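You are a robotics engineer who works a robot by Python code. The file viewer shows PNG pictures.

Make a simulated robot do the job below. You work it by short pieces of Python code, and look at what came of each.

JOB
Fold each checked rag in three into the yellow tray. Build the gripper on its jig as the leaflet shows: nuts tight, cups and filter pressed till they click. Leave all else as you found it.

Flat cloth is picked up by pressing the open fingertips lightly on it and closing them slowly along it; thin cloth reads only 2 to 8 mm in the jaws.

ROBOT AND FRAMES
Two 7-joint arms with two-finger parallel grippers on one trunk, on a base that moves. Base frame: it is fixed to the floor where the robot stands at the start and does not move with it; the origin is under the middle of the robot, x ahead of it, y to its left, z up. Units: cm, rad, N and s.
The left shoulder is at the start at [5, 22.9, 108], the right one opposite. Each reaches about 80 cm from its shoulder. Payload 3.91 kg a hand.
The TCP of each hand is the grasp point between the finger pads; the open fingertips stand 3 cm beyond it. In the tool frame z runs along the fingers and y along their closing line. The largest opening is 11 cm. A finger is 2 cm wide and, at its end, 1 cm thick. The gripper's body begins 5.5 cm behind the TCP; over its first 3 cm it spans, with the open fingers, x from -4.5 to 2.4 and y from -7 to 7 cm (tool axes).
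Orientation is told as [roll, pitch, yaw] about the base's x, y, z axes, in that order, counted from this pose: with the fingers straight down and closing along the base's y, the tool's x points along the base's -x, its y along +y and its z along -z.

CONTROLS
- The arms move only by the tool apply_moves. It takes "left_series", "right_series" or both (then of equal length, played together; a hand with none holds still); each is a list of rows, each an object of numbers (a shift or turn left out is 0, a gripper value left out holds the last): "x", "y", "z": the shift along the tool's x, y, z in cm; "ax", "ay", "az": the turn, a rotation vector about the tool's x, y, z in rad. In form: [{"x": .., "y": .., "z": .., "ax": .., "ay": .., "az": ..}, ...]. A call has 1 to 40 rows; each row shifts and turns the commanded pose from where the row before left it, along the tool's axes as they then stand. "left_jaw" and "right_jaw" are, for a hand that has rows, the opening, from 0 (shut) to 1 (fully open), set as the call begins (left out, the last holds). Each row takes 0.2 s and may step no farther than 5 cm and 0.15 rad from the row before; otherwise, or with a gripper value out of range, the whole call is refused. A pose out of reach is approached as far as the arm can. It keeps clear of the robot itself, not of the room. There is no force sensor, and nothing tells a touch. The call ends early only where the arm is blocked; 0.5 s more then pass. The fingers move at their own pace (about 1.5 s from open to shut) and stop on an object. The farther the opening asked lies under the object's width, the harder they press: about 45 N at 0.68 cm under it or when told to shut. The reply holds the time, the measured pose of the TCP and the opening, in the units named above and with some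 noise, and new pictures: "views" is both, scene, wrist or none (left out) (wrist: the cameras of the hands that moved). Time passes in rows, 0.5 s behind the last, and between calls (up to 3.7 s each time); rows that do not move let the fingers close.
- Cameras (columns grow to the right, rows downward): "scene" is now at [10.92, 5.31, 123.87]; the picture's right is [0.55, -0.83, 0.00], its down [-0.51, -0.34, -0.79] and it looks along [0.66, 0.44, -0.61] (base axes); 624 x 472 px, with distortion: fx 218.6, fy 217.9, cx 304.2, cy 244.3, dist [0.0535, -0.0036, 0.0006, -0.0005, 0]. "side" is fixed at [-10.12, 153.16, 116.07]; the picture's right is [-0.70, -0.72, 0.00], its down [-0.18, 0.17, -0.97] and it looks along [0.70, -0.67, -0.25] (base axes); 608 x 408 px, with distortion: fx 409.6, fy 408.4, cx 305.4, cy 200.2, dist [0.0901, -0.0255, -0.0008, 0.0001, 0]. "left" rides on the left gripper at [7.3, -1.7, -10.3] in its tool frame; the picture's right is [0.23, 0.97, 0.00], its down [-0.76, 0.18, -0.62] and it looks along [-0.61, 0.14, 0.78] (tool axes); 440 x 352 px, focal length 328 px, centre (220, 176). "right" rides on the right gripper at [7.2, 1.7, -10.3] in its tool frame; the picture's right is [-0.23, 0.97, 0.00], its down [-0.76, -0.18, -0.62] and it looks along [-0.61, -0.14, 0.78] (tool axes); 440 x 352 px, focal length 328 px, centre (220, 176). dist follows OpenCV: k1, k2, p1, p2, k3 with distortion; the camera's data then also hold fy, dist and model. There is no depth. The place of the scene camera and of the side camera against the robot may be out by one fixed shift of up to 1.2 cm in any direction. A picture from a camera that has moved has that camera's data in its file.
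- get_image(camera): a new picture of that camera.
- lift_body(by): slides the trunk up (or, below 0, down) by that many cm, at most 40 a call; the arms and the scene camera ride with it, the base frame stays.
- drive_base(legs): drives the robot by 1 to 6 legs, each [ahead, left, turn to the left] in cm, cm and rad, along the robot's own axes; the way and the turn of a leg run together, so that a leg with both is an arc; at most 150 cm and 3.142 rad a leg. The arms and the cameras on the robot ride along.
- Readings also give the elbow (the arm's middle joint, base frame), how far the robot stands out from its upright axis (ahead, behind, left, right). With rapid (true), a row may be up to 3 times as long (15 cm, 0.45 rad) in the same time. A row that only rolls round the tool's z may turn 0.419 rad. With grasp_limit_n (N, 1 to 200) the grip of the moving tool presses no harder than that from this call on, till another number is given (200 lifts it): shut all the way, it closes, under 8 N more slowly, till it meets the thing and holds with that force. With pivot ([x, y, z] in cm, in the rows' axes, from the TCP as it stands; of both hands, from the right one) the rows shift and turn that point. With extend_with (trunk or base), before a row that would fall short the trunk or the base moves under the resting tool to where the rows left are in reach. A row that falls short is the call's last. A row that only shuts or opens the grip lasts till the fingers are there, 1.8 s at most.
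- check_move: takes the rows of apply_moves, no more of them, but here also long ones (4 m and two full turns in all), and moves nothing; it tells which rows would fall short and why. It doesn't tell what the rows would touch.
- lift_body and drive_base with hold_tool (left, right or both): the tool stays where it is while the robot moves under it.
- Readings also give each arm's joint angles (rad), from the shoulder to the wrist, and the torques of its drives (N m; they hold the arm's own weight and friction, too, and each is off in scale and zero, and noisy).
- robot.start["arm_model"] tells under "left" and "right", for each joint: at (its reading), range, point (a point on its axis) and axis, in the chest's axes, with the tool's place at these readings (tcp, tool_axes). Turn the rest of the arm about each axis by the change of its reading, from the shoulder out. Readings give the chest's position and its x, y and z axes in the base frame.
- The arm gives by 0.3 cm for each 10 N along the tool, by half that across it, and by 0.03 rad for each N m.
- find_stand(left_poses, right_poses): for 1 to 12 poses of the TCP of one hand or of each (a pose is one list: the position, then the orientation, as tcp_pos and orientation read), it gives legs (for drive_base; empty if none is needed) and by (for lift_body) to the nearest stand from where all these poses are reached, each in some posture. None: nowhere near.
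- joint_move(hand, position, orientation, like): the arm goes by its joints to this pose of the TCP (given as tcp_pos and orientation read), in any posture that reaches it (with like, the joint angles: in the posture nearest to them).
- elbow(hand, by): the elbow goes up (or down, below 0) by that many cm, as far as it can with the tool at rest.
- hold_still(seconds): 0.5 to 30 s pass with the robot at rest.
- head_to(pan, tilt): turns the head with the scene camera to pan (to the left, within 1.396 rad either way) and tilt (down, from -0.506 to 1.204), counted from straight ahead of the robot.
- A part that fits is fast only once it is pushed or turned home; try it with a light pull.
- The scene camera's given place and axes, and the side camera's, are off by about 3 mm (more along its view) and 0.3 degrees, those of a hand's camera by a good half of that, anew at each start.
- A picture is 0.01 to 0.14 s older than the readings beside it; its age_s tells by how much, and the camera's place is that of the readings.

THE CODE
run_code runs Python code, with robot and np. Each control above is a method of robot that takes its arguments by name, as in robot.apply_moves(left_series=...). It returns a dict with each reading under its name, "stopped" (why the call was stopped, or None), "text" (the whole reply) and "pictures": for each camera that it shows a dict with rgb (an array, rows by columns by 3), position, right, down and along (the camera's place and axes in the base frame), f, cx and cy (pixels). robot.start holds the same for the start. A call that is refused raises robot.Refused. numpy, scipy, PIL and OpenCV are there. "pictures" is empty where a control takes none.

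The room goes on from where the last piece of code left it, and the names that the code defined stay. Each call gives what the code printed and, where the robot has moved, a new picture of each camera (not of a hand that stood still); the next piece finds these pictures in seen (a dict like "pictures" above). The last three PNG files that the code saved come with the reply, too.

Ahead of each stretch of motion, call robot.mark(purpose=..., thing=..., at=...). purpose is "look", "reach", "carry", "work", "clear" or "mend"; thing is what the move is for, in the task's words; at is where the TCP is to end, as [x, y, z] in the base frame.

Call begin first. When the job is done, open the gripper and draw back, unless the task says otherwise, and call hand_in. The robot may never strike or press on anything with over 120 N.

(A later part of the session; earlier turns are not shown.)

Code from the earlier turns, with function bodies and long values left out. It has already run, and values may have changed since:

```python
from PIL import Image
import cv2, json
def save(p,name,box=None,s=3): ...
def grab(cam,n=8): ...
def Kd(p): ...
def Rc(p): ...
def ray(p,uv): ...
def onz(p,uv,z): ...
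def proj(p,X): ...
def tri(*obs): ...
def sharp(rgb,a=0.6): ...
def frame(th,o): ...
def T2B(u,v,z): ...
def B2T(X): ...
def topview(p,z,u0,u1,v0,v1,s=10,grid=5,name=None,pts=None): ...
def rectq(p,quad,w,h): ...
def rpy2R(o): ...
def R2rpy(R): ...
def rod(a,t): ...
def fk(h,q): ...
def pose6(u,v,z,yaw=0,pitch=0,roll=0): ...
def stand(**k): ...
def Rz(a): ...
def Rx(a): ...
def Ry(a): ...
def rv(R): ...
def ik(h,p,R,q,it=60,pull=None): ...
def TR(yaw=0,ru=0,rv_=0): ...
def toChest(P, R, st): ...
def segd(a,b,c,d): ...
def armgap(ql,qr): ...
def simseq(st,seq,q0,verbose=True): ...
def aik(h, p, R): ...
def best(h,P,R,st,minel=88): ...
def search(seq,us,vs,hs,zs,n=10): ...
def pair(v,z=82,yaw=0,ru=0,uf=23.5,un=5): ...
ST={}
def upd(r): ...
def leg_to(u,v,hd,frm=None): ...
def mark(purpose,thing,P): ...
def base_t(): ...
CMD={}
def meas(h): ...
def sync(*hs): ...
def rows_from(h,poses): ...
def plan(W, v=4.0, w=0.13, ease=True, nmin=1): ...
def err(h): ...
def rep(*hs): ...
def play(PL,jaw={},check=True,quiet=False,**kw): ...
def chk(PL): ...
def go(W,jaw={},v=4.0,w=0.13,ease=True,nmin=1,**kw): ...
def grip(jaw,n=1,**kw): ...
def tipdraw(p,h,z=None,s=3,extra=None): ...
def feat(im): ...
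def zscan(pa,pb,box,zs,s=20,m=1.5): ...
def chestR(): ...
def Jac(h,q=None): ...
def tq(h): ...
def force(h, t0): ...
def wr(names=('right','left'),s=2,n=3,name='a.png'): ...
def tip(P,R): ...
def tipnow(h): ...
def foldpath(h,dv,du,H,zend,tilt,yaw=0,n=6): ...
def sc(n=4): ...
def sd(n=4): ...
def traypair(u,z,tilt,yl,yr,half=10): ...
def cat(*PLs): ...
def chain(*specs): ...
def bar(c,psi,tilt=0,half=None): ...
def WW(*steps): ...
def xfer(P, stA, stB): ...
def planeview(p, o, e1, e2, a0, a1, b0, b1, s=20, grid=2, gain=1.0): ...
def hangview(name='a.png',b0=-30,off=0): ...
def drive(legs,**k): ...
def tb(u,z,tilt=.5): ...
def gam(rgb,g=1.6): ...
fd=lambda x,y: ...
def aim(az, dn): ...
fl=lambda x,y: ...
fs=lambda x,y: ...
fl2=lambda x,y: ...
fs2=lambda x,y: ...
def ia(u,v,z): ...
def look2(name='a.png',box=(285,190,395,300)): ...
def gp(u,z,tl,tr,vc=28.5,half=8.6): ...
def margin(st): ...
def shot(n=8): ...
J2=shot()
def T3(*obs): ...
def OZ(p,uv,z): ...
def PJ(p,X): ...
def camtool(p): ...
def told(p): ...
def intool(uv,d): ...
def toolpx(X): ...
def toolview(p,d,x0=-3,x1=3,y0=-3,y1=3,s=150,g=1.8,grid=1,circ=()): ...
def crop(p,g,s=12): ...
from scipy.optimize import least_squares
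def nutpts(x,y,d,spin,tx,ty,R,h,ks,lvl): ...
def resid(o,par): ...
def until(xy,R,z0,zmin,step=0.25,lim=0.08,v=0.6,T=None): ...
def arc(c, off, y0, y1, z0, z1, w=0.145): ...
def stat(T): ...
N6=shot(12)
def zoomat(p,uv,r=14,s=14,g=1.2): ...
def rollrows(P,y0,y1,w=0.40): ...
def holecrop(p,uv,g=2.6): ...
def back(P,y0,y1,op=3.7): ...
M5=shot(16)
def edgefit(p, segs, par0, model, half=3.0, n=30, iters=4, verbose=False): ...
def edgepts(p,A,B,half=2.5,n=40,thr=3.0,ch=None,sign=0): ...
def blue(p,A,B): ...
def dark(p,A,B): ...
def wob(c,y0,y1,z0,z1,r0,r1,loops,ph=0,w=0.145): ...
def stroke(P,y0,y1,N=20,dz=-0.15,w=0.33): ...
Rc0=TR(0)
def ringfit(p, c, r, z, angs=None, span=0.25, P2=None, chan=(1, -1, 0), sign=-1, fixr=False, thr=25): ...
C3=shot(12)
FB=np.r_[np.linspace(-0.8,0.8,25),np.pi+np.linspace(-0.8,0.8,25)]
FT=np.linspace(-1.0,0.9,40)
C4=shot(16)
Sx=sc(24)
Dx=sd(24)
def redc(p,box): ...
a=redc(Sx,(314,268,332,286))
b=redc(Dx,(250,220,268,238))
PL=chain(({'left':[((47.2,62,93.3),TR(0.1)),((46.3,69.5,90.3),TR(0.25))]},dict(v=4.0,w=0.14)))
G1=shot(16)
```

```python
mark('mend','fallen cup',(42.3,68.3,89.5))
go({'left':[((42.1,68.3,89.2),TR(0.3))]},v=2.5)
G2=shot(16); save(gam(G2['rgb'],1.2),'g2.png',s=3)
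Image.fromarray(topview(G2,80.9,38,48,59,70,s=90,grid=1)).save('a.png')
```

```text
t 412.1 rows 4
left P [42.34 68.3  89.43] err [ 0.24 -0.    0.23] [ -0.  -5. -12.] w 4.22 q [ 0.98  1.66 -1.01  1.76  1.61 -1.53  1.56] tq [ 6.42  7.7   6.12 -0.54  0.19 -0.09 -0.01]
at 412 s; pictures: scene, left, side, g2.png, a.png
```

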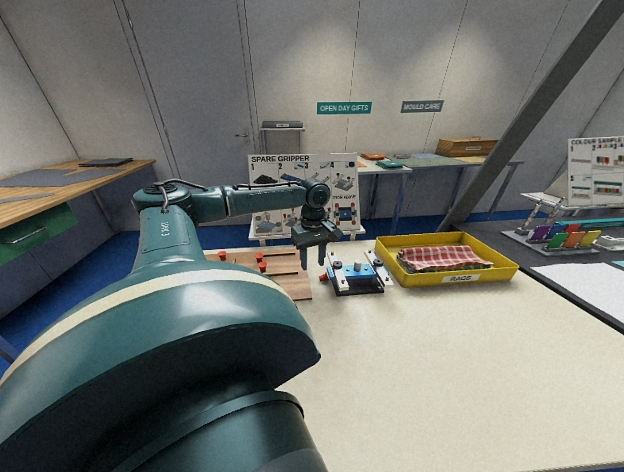

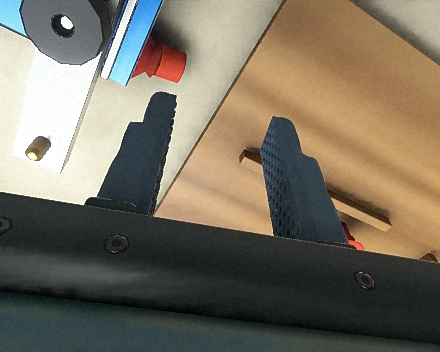

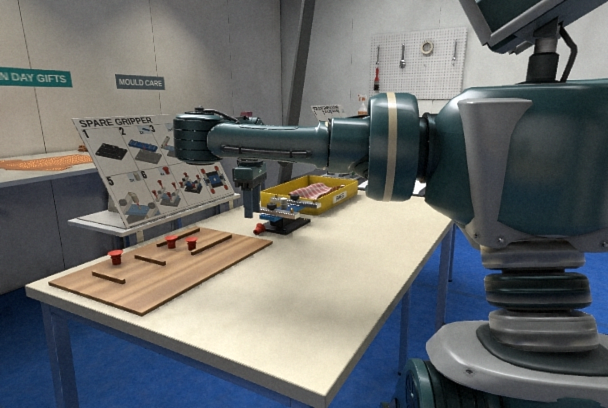

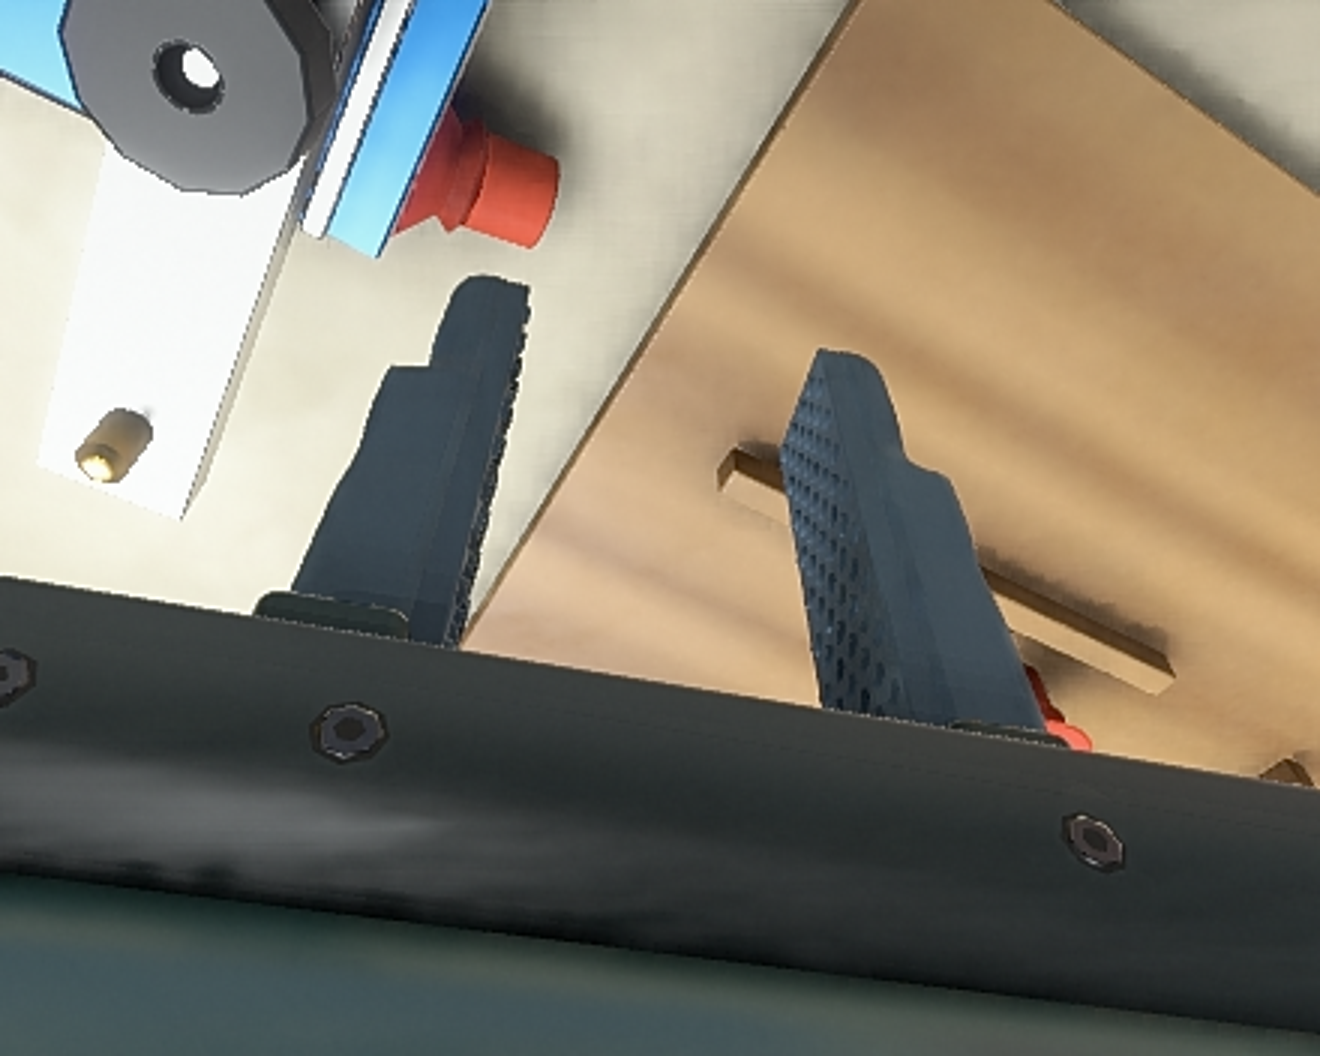

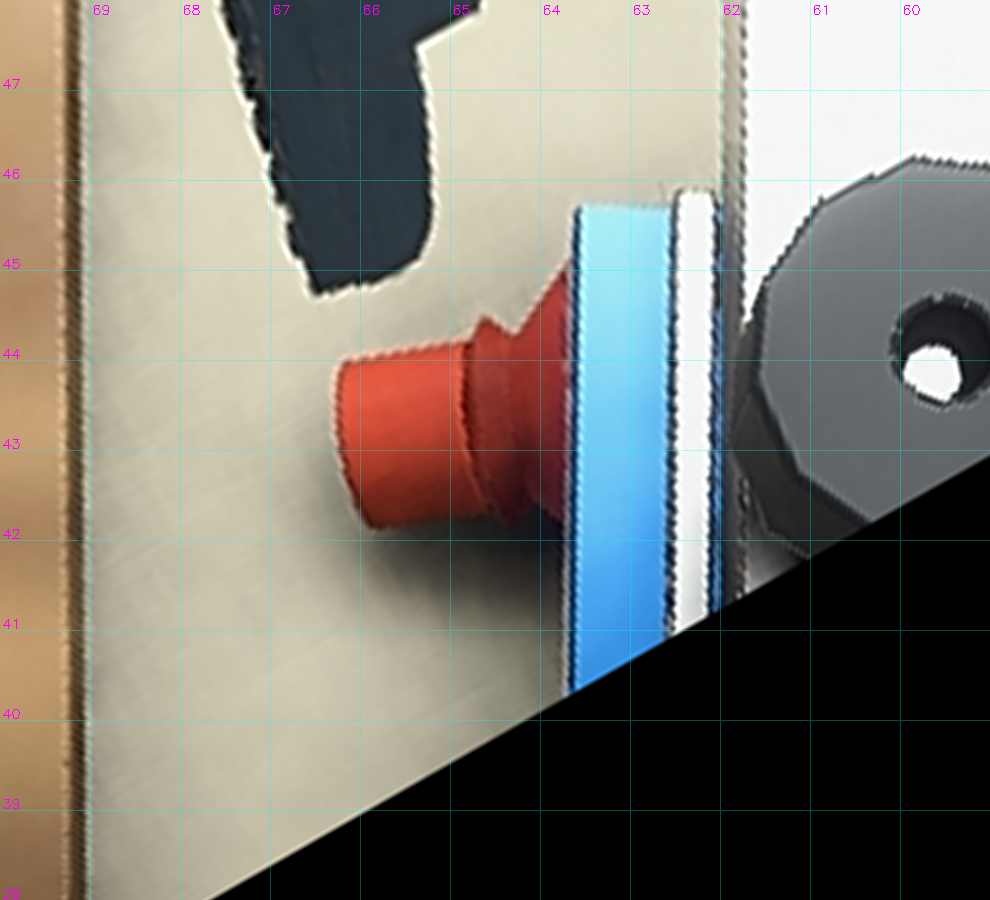

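```python
def vert(p,top,bot,z):
    X=OZ(p,np.array(top)/3,z); zs=np.linspace(z-2,z,400); e=[np.linalg.norm(PJ(p,[X[0],X[1],k])-np.array(bot)/3) for k in zs]; return X,zs[np.argmin(e)],min(e)
print('board corner',vert(C4,(1131,668),(1125,657),80.55), vert(N6,(1153,34),(1141,22),80.55))
print('jig base',vert(J2,(803,252),(800,232),80.55),vert(M5,(428,104),(438,86),80.55))
prof=[(0.0,0),(0.9,0),(0.9,1.4),(1.1,1.7),(0.95,1.98),(1.5,2.58),(1.5,2.65)]
def cupmesh(c,yaw,el,n=48):
    a=np.array([np.sin(yaw)*np.cos(el),-np.cos(yaw)*np.cos(el),np.sin(el)]); e1=np.cross(a,[0,0,1.]); e1/=np.linalg.norm(e1); e2=np.cross(a,e1)
    t=np.linspace(0,2*np.pi,n,endpoint=False)
    return [np.array(c)+a*h+r*(np.cos(t)[:,None]*e1+np.sin(t)[:,None]*e2) for r,h in prof],a
def cupmask(pf,rings,box,S=4):
    m=np.zeros(((box[3]-box[1])*S,(box[2]-box[0])*S),np.uint8)
    for A,B in zip(rings[:-1],rings[1:]):
        uv=(pf(np.vstack([A,B]))-np.array(box[:2]))*S-.5
        cv2.fillConvexPoly(m,cv2.convexHull((uv*16).astype(np.int32)),255,cv2.LINE_AA,4)
    return cv2.resize(m.astype(np.float32)/255,(box[2]-box[0],box[3]-box[1]),interpolation=cv2.INTER_AREA)
bxg=(128,30,200,95); im=G2['rgb'][bxg[1]:bxg[3],bxg[0]:bxg[2]]
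red=np.clip(((im[...,0]-im[...,1])/(im[...,0]+im[...,1]+10)-0.03)/0.33,0,1); okm=cv2.erode((im[...,2]<im[...,0]+12).astype(np.uint8),np.ones((5,5),np.uint8))>0
yy,xx=np.mgrid[bxg[1]:bxg[3],bxg[0]:bxg[2]]; okm&=(xx*3-378)*(0-256)-(yy*3-256)*(490-378)<-900
for zt in (79.7,79.95):
    f=least_squares(lambda q:(cv2.GaussianBlur(cupmask(lambda X:PJ(G2,X),cupmesh((q[0],q[1],zt+0.9*np.cos(q[3])),q[2],q[3])[0],bxg)-red,(0,0),.8))[okm],[43.1,66.05,.1,.22],diff_step=None,x_scale=[1,1,.3,.3],jac='3-point',method='trf') if False else None
    from scipy.optimize import minimize
    f=minimize(lambda q:np.sum((cupmask(lambda X:PJ(G2,X),cupmesh((q[0],q[1],zt+0.9*np.cos(q[3])),q[2],q[3])[0],bxg)-red)[okm]**2),[43.15,66.05,.08,.22],method='Nelder-Mead',options=dict(initial_simplex=np.array([43.15,66.05,.08,.22])+np.vstack([np.zeros(4),np.eye(4)*.08]),xatol=.003,fatol=.01))
    print(zt,f.x.round(3),f.fun)
q=f.x; m=cupmask(lambda X:PJ(G2,X),cupmesh((q[0],q[1],zt+0.9*np.cos(q[3])),q[2],q[3])[0],bxg)
Image.fromarray(cv2.resize(np.hstack([np.dstack([red,m,okm*.4])*255,im]).astype(np.uint8),None,fx=8,fy=8,interpolation=cv2.INTER_NEAREST)).save('a.png')
print('plate corner',OZ(G2,np.array((378,256))/3,84.85),OZ(G2,np.array((485,3))/3,84.85),'nut',OZ(G2,np.array((188,76))/3,87.55),'nip',OZ(G2,np.array((95,469))/3,87.2))
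```

```text
board corner (array([61.44, 69.37, 80.55]), np.float64(80.00363408521304), np.float64(0.13606176366268266)) (array([35.56, 69.29, 80.55]), np.float64(79.85827067669173), np.float64(1.4092029077751755))
jig base (array([45.65, 61.84, 80.55]), np.float64(79.38208020050125), np.float64(0.8485412384269088)) (array([45.76, 48.59, 80.55]), np.float64(79.2968671679198), np.float64(0.5772135098518004))
79.7 [43.15 66.05  0.08  0.16] 17.179141998291016
79.95 [43.05 66.06  0.09  0.13] 22.5748291015625
plate corner [43.55 63.78 84.85] [39.37 63.83 84.85] nut [41.12 61.26 87.55] nip [47.85 61.25 87.2 ]
at 412 s; pictures: a.png
```

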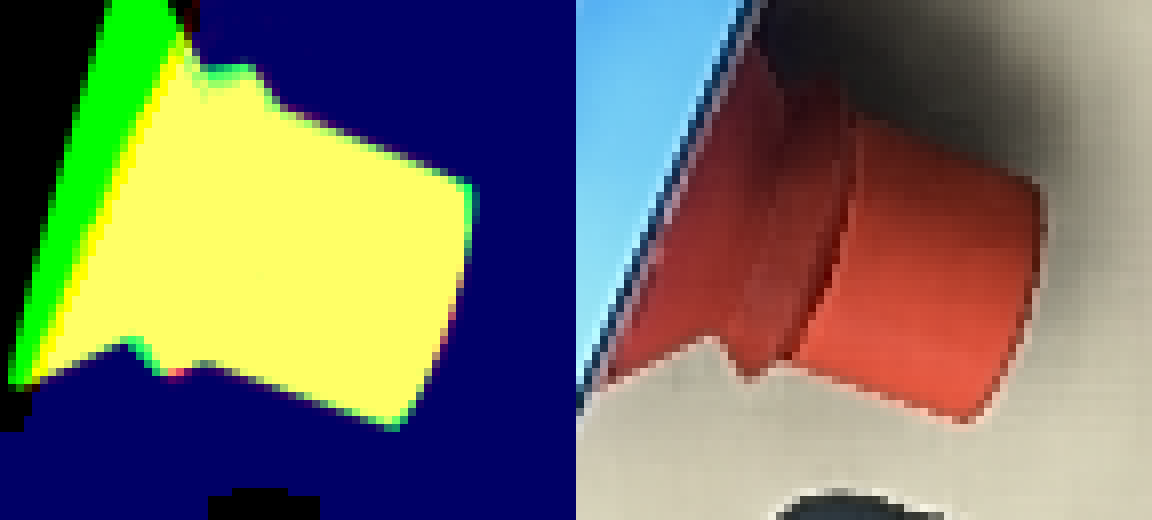

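```python
psi=np.pi/2+0.085; Rg=TR(psi); beta=np.radians(66); Rs=TR(np.pi/2)@Ry(beta)
print(Rs.round(2))
Pgr=np.array([43.10,65.66,83.15]); E0_=np.array([0.22,0,0.25])
Pset=np.array([28,68.3,79.9+2.15+0.15])
W1=[((42.7,67.0,89.0),TR(1.2)),((Pgr-E0_)+[0,0.1,3.8],Rg),((Pgr-E0_)+[0,0,0.25],Rg)]
PLa=chain(({'left':W1},dict(v=2.2,w=0.14)))
PLall=chain(({'left':W1+[((42.9,67.2,83.3),Rg),((42,68.5,87.5),Rg),((33,69,88),TR(np.pi/2)@Ry(beta*.6)),(Pset+[0,0,2.5],Rs),(Pset,Rs)]},dict(v=4.5,w=0.145)))
r=chk(PLall)
if 'every row' in r['text']:
    mark('mend','fallen cup',Pgr)
    play(PLa,{'left':3.3})
    G3=shot(16); save(gam(G3['rgb'],1.2),'g3.png',s=3)
```

```text
[[-0.   -1.   -0.  ]
 [-0.41  0.   -0.91]
 [ 0.91  0.   -0.41]]
22 rows: every row is in reach
t 415.3 rows 14
left P [43.07 65.65 83.41] err [ 0.19 -0.01  0.26] [ 4. -4. -9.] w 3.33 q [ 0.87  1.53 -1.02  1.66  1.53 -1.42  2.93] tq [ 8.06  8.2   6.15  0.36 -0.02 -0.07  0.09]
at 415 s; pictures: scene, left, side, g3.png
```

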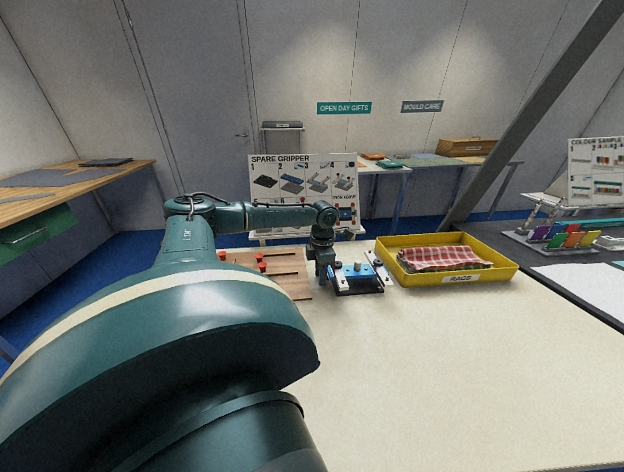

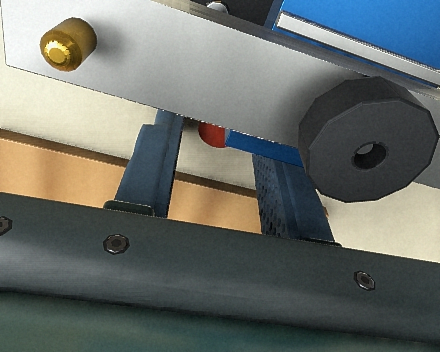

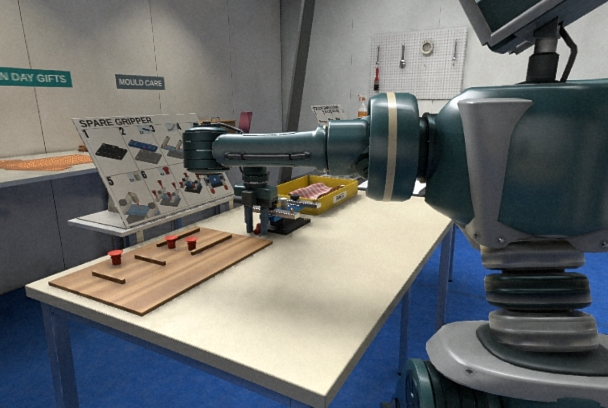

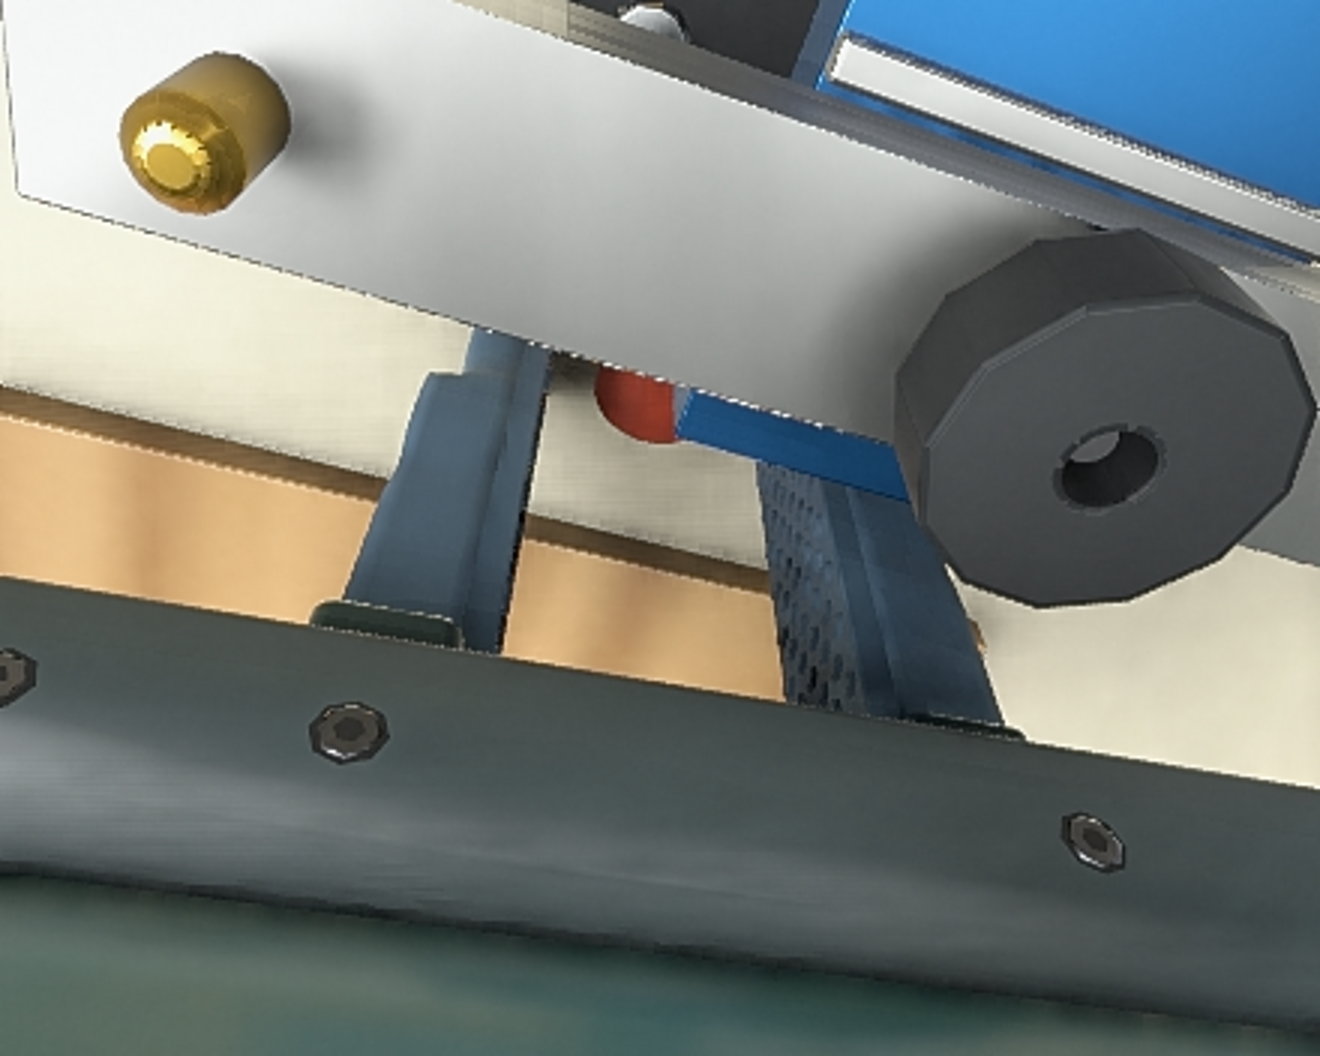

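```python
P,R=told(G3); print(P)
print('board edge',OZ(G3,np.array((300,498))/3,80.55),[OZ(G3,np.array((300,467))/3,z).round(2).tolist() for z in (79.7,79.8,79.9,80.0)])
print('plate corner',OZ(G3,np.array((677,438))/3,84.85))
best_=None
for zt in (79.75,79.9):
    pts=np.array([(596,385),(600,408),(615,428),(640,440),(665,443)])/3
    def rs(q):
        ring=cupmesh((q[0],q[1],zt+0.88),0.085,0.18,400)[0][1]; uv=PJ(G3,ring)
        return [np.min(np.linalg.norm(uv-p_,axis=1)) for p_ in pts]
    f=minimize(lambda q:np.sum(np.square(rs(q))),[42.9,66.1],method='Nelder-Mead',options=dict(initial_simplex=np.array([[42.9,66.1],[43,66.1],[42.9,66.2]]))); print(zt,f.x,f.fun,'in tool',R.T@(np.r_[f.x,zt+.88]-P))
```

```text
[43.   65.56 83.39]
board edge [48.04 69.69 80.55] [[48.27, 69.73, 79.7], [48.25, 69.65, 79.8], [48.23, 69.57, 79.9], [48.21, 69.49, 80.0]]
plate corner [43.32 63.95 84.85]
79.75 [42.98 66.07] 0.3641833603628058 in tool [-0.5  -0.01  2.76]
79.9 [43.   65.97] 0.35528245368026123 in tool [-0.4  -0.02  2.61]
at 415 s; pictures: none, as the robot has not moved
```

```python
Pg=CMD['left'][0]+[0,0,-0.35]
go({'left':[(Pg,Rg)]},v=0.4,quiet=True)
grip({'left':1.0},grasp_limit_n=12)
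if ST['left_grip_width']>1.5:
    go({'left':[(Pg+[0,0.5,0.25],Rg),(Pg+[-0.1,1.5,1.0],Rg),(Pg+[-0.6,2.6,4.2],Rg)]},v=1.6)
G4=shot(16); save(gam(G4['rgb'],1.2),'g4.png',s=3)
```

```text
t 418.0 rows 1
left P [43.06 65.64 83.08] err [ 0.18 -0.02  0.28] [  4.  -4. -11.] w 1.62 q [ 0.86  1.53 -1.02  1.66  1.53 -1.42  2.93] tq [ 7.84  8.67  6.12 -0.22  0.06 -0.03  0.03]
t 419.6 rows 6
left P [42.49 68.22 87.28] err [ 0.21 -0.04  0.28] [  4.  -4. -11.] w 1.62 q [ 0.88  1.65 -0.98  1.74  1.6  -1.47  2.92] tq [ 7.15  8.83  6.3  -0.44  0.12 -0.06 -0.04]
at 420 s; pictures: scene, left, side, g4.png
```

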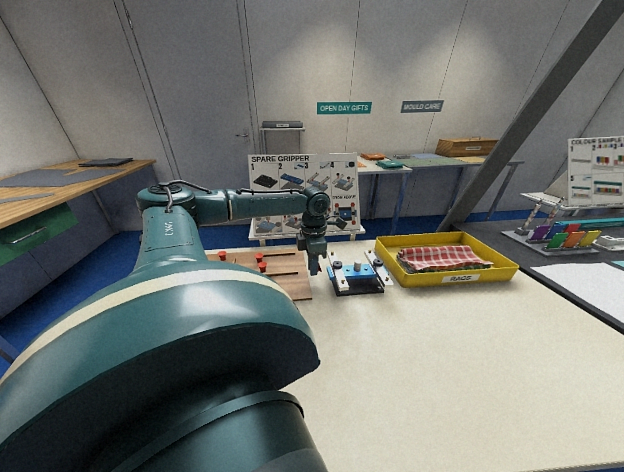

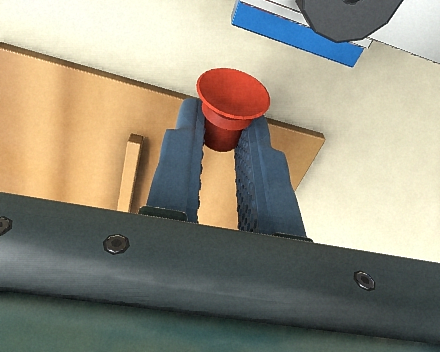

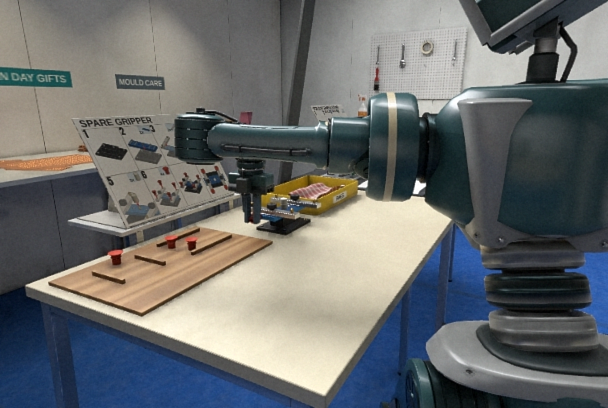

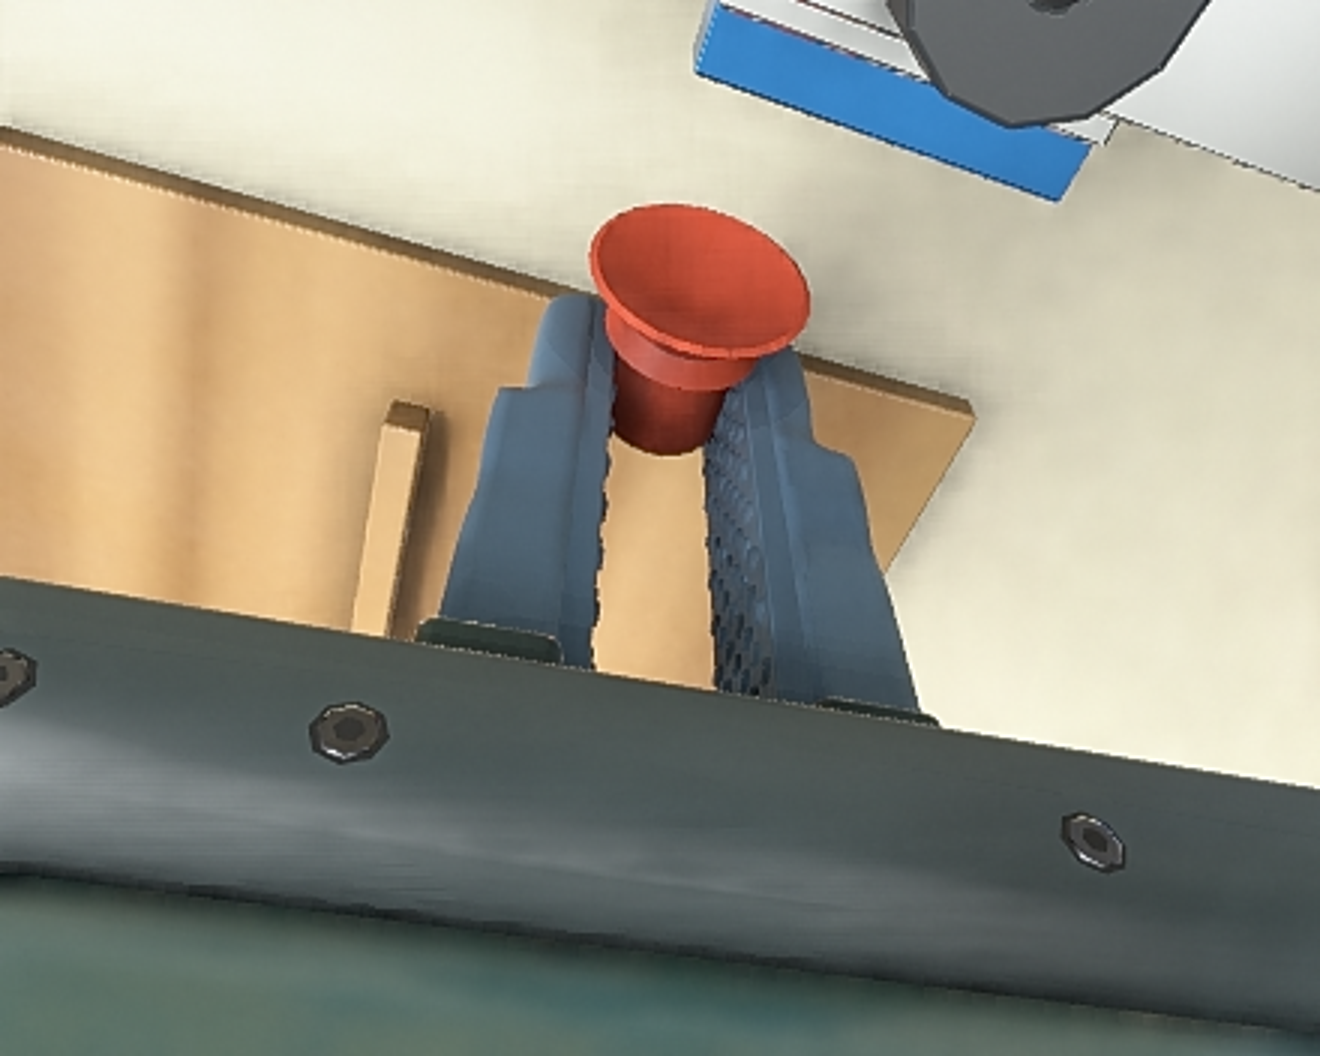

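```python
def toolcup(q,n=64):
    # q: foot x,y,z in tool axes; el: axis from tool x toward -z; az: toward +y
    a=np.array([np.cos(q[3])*np.cos(q[4]),np.cos(q[3])*np.sin(q[4]),-np.sin(q[3])]); e1=np.cross(a,[0,1.,0]); e1/=np.linalg.norm(e1); e2=np.cross(a,e1)
    t=np.linspace(0,2*np.pi,n,endpoint=False)
    return [np.array(q[:3])+a*h+r*(np.cos(t)[:,None]*e1+np.sin(t)[:,None]*e2) for r,h in prof],a
def fitcup(p,q0,bx=(185,58,280,160)):
    im=p['rgb'][bx[1]:bx[3],bx[0]:bx[2]]; ratio=(im[...,0]+3)/(im[...,1]+3); red=(ratio>1.85).astype(np.float32)
    ok=cv2.dilate((im[...,2]>im[...,0]).astype(np.uint8),np.ones((5,5),np.uint8))==0
    red=cv2.GaussianBlur(red,(0,0),.6)
    f=minimize(lambda q:np.sum((cv2.GaussianBlur(cupmask(toolpx,toolcup(q)[0],bx),(0,0),.6)-red)[ok]**2),q0,method='Nelder-Mead',options=dict(initial_simplex=np.array(q0)+np.vstack([np.zeros(5),np.eye(5)*.08]),xatol=.003,fatol=.01,maxiter=1500))
    m=cupmask(toolpx,toolcup(f.x)[0],bx)
    return f.x,f.fun,np.hstack([np.dstack([red,m,ok*.4])*255,im]).astype(np.uint8)
q,fun,vis=fitcup(G4,[-0.5,0.05,2.45,0.2,0]); print(q.round(3),fun,np.degrees(q[3]))
Image.fromarray(cv2.resize(vis,None,fx=6,fy=6,interpolation=cv2.INTER_NEAREST)).save('a.png')
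```

```text
[-0.61  0.1   2.71  0.24  0.01] 6.142939567565918 13.656296036568943
at 420 s; pictures: a.png
```

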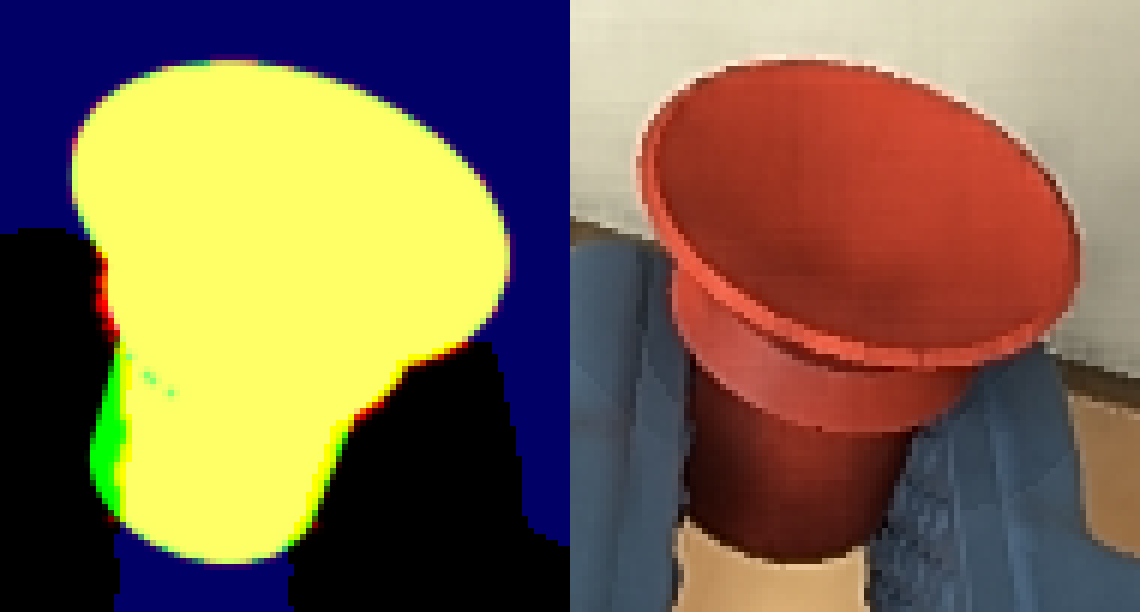

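```python
mark('mend','fallen cup',(28,68.3,82.05))
PL=chain(({'left':[((35,68.8,87.6),TR(np.pi/2+.03)@Ry(beta*.5)),((28.3,68.4,85.2),Rs),((28,68.3,83.3),Rs)]},dict(v=2.6,w=0.13)))
r=chk(PL)
if 'every row' in r['text']:
    play(PL); print(B2T(ST['left_elbow']))
    G5=shot(12); save(gam(G5['rgb'],1.2),'g5.png',s=2)
    q,fun,vis=fitcup(G5,q); print(q.round(3),fun,np.degrees(q[3]))
    Dx=sd(12); save(gam(sharp(Dx['rgb']),1.3),'b.png',box=(220,150,380,280),s=7)
```

```text
12 rows: every row is in reach
t 422.3 rows 12
left P [28.27 68.39 83.51] err [0.27 0.09 0.21] [ 2. -6. -7.] w 1.62 q [ 1.83  2.37 -2.32  2.24  2.25 -0.38  1.8 ] tq [-1.16 -3.09  4.26  2.56  0.29  0.28  0.01]
[ 15.98 111.27 101.2 ]
[-0.67  0.09  2.83  0.23  0.03] 18.662044525146484 12.901529054614874
at 422 s; pictures: scene, left, side, g5.png, b.png
```

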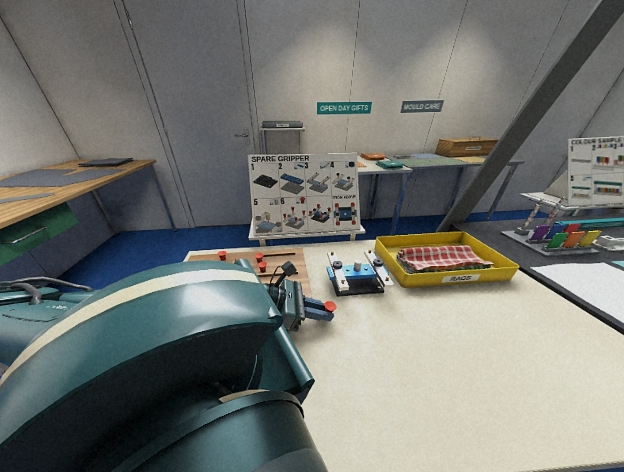

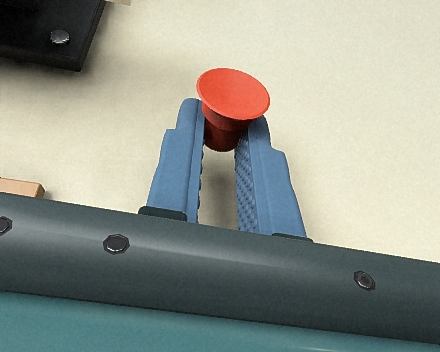

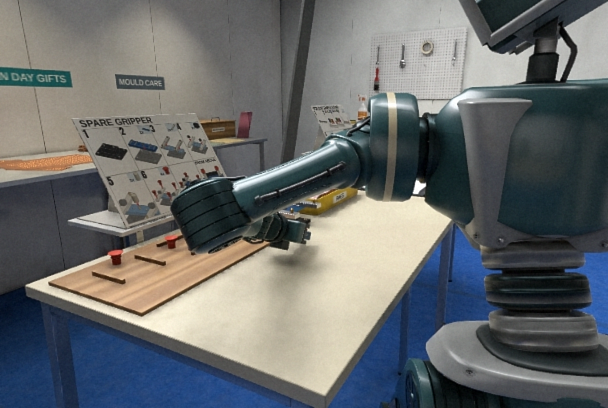

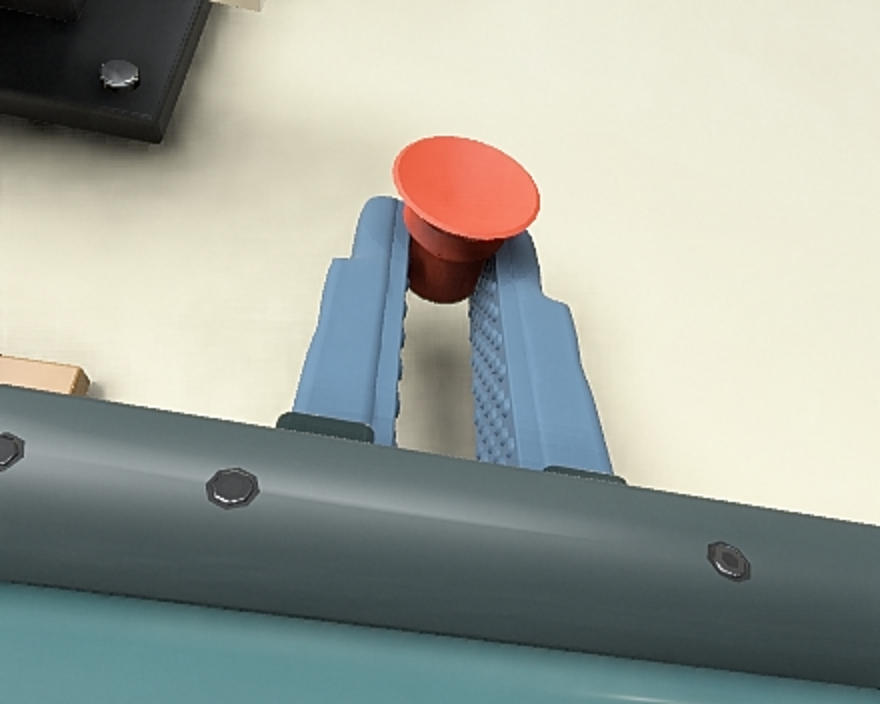

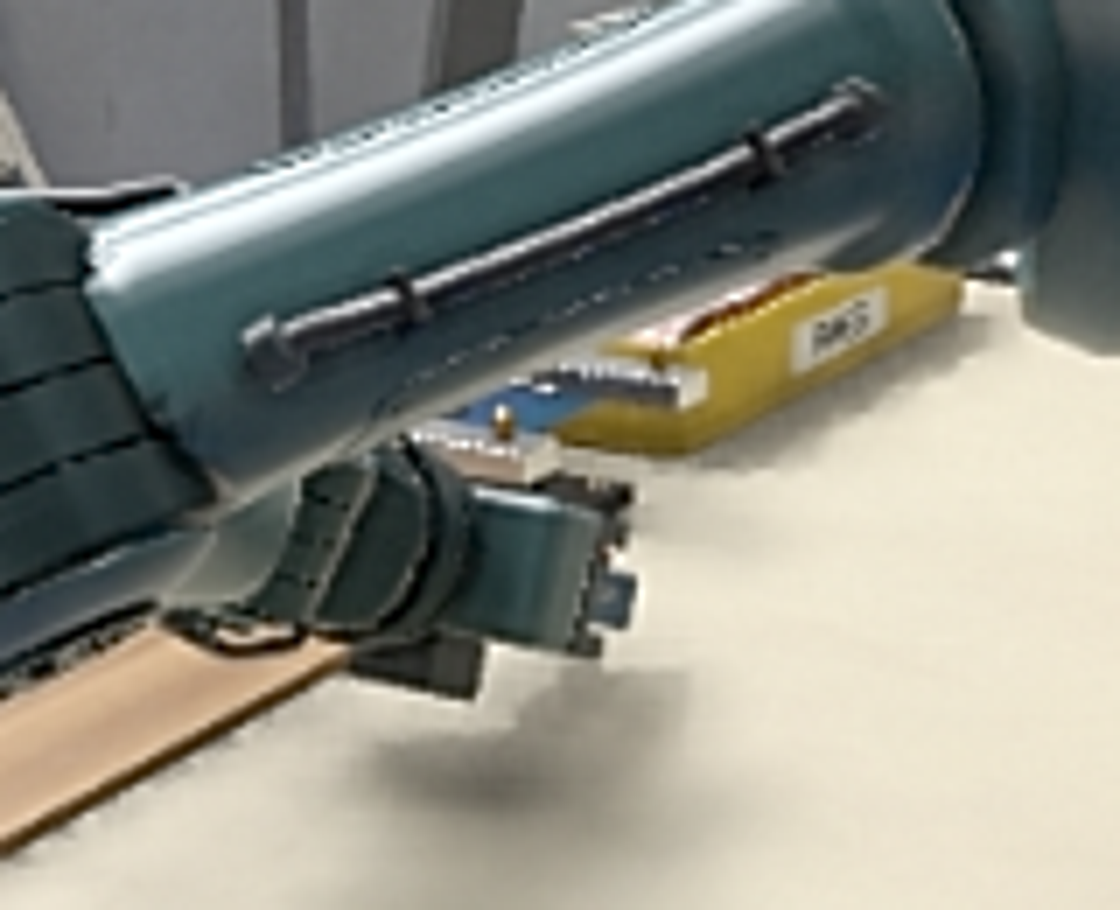

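```python
T0=tq('left')
go({'left':[((28,68.3,82.05),Rs)]},v=0.6,quiet=True); stat(T0)
e0=0.21
until((28,68.3),Rs,81.8,81.4,step=0.2,lim=e0+0.08,T=T0)
G6=shot(8); save(gam(G6['rgb'],1.2),'g6.png',s=2)
```

```text
meas [28.21 68.47 82.2 ] err [0.21 0.17 0.15] [ 3. -5. -9.] F [ 0.94 -3.26 -3.26] w 1.62 q7 1.761 t7 -0.02
cmd z 81.80 meas [28.18 68.38 82.02] err [0.18 0.08 0.22] [ 3. -5. -9.] F [ 0.22  1.01 -0.74] w 1.62 t7 0.01
cmd z 81.60 meas [28.19 68.4  81.93] err [0.19 0.1  0.33] [ 4. -7. -7.] F [ 0.82 -1.57  0.31] w 1.62 t7 -0.05
at 425 s; pictures: scene, left, side, g6.png
```

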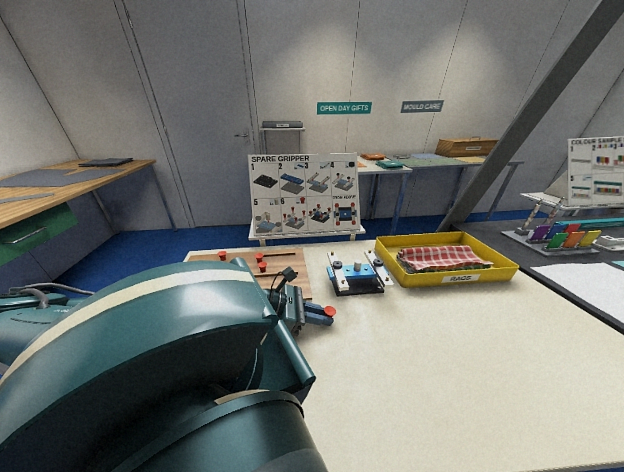

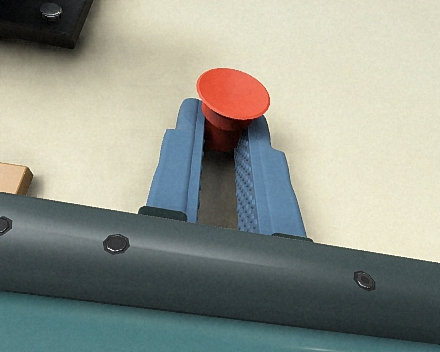

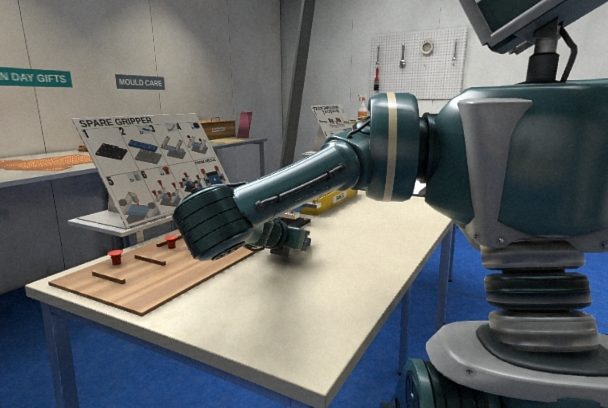

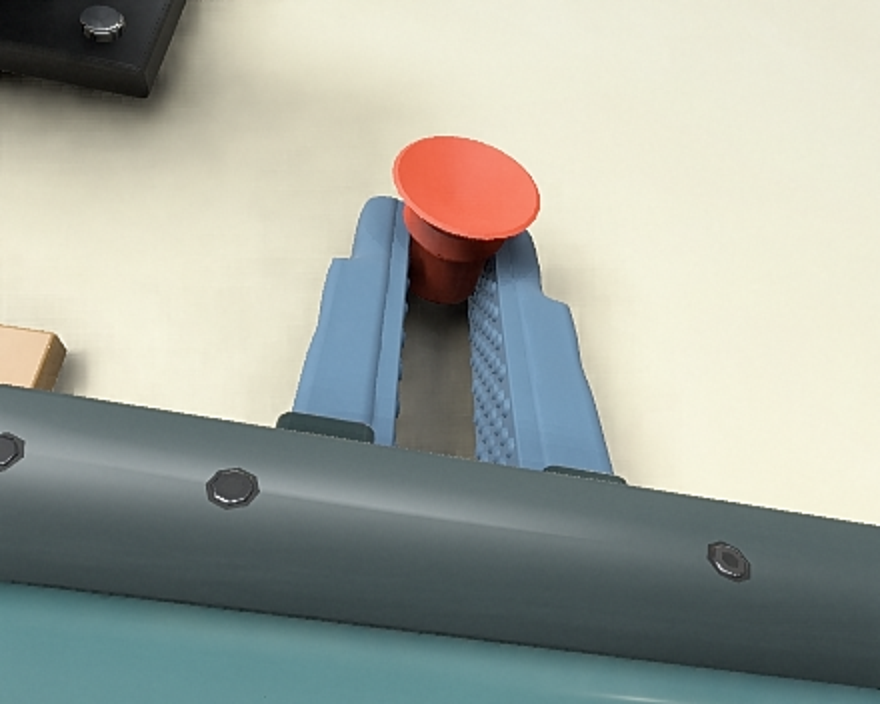

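```python
play({'left':[(np.array([28,68.3,81.75]),Rs)]*2},{'left':4.4},grasp_limit_n=45,quiet=True); stat(T0)
G7=shot(12); save(gam(G7['rgb'],1.2),'g7.png',s=3)
```

```text
meas [28.21 68.41 81.94] err [0.21 0.11 0.19] [ 2. -6. -9.] F [ 1.33 -2.49 -2.47] w 4.42 q7 1.751 t7 0.0
at 425 s; pictures: scene, left, side, g7.png
```

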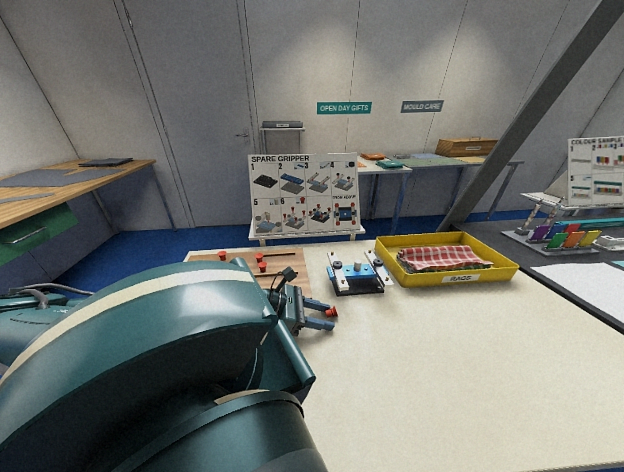

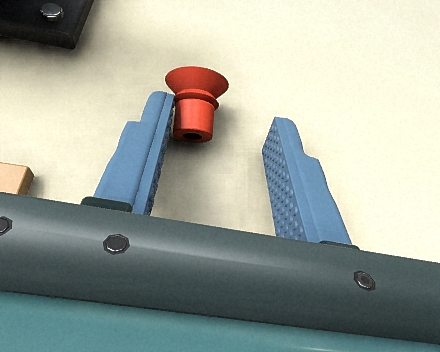

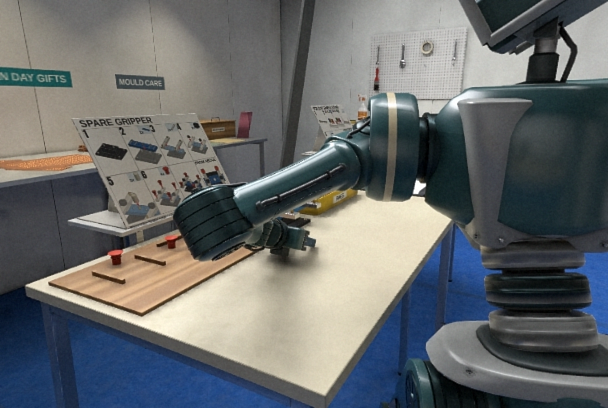

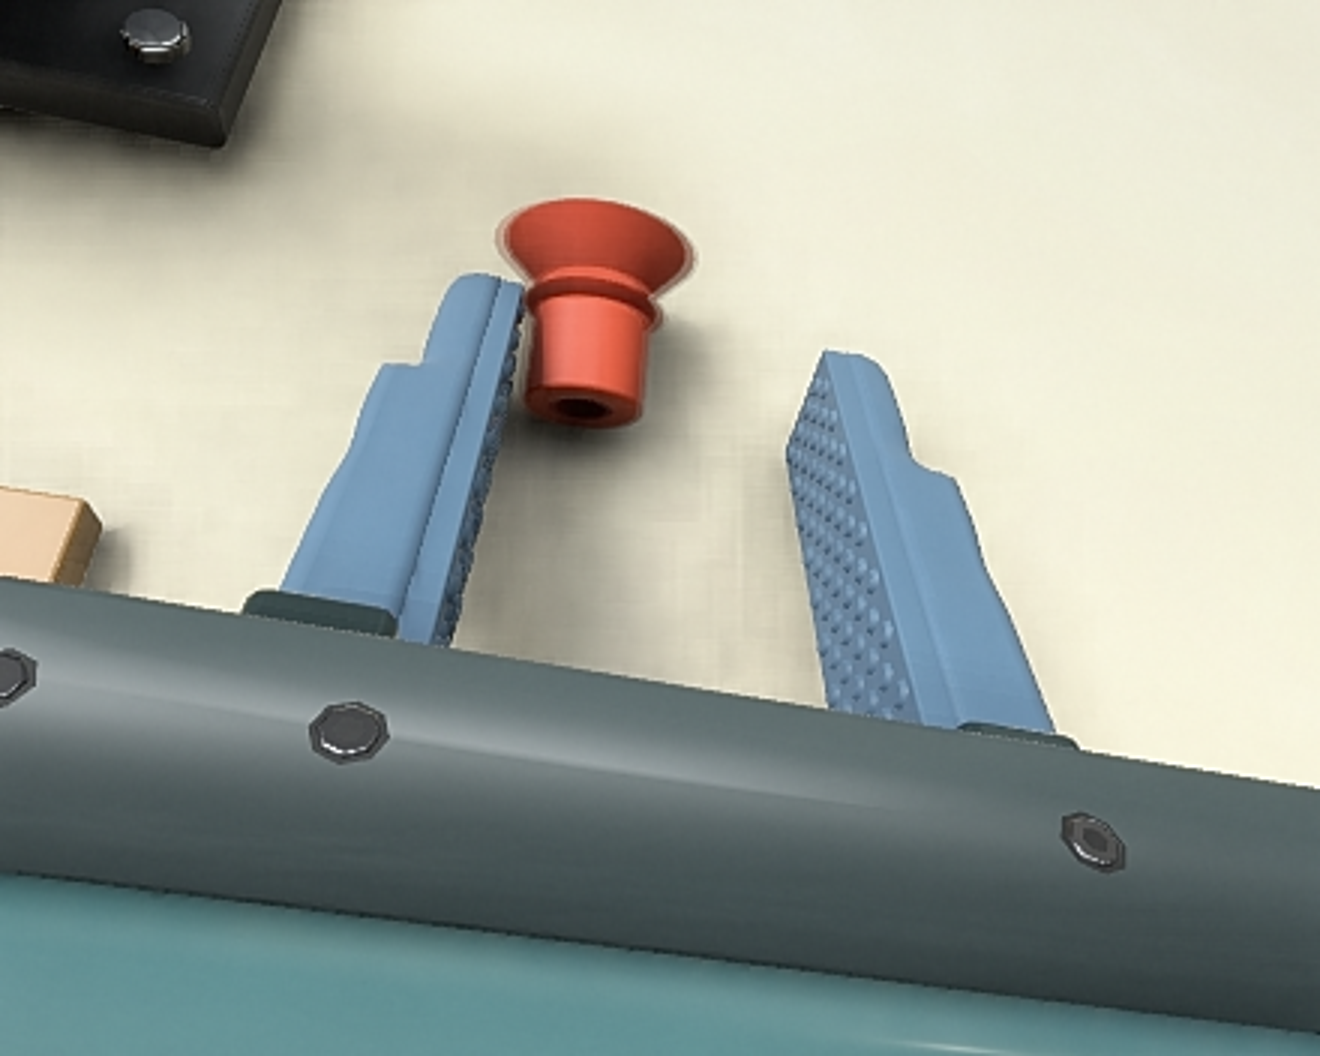

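```python
G8=shot(12); save(gam(G8['rgb'],1.2),'g8.png',s=3)
def fitlying(p,q0,bx,zt=None):
    im=p['rgb'][bx[1]:bx[3],bx[0]:bx[2]]; ratio=(im[...,0]+3)/(im[...,1]+3); red=cv2.GaussianBlur((ratio>1.5).astype(np.float32),(0,0),.6)
    ok=cv2.dilate((im[...,2]>im[...,0]+8).astype(np.uint8),np.ones((5,5),np.uint8))==0
    mk=lambda q:cupmask(lambda X:PJ(p,X),cupmesh((q[0],q[1],q[2] if zt is None else zt+0.87),q[3],0.236)[0],bx)
    f=minimize(lambda q:np.sum((cv2.GaussianBlur(mk(q),(0,0),.6)-red)[ok]**2),q0,method='Nelder-Mead',options=dict(initial_simplex=np.array(q0)+np.vstack([np.zeros(4),np.eye(4)*.15]),xatol=.003,fatol=.01,maxiter=1200))
    return f.x,f.fun,np.hstack([np.dstack([red,mk(f.x),ok*.4])*255,im]).astype(np.uint8)
c0=OZ(G8,np.array((584,406))/3,80.67); print(c0)
for zt in (None,79.8):
    q,fun,vis=fitlying(G8,[c0[0],c0[1],80.67,0.0],(155,55,245,155),zt); print(q.round(3),fun)
Image.fromarray(cv2.resize(vis,None,fx=6,fy=6,interpolation=cv2.INTER_NEAREST)).save('a.png')
print('bolt',OZ(G8,np.array((156,33))/3,80.85),told(G8)[0])
```

```text
[29.23 66.56 80.67]
[29.23 66.21 80.07  0.07] 26.298912048339844
[29.23 66.74 80.46  0.09] 218.92868041992188
bolt [36.88 61.14 80.85] [28.18 68.34 81.92]
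at 427 s; pictures: g8.png, a.png
```

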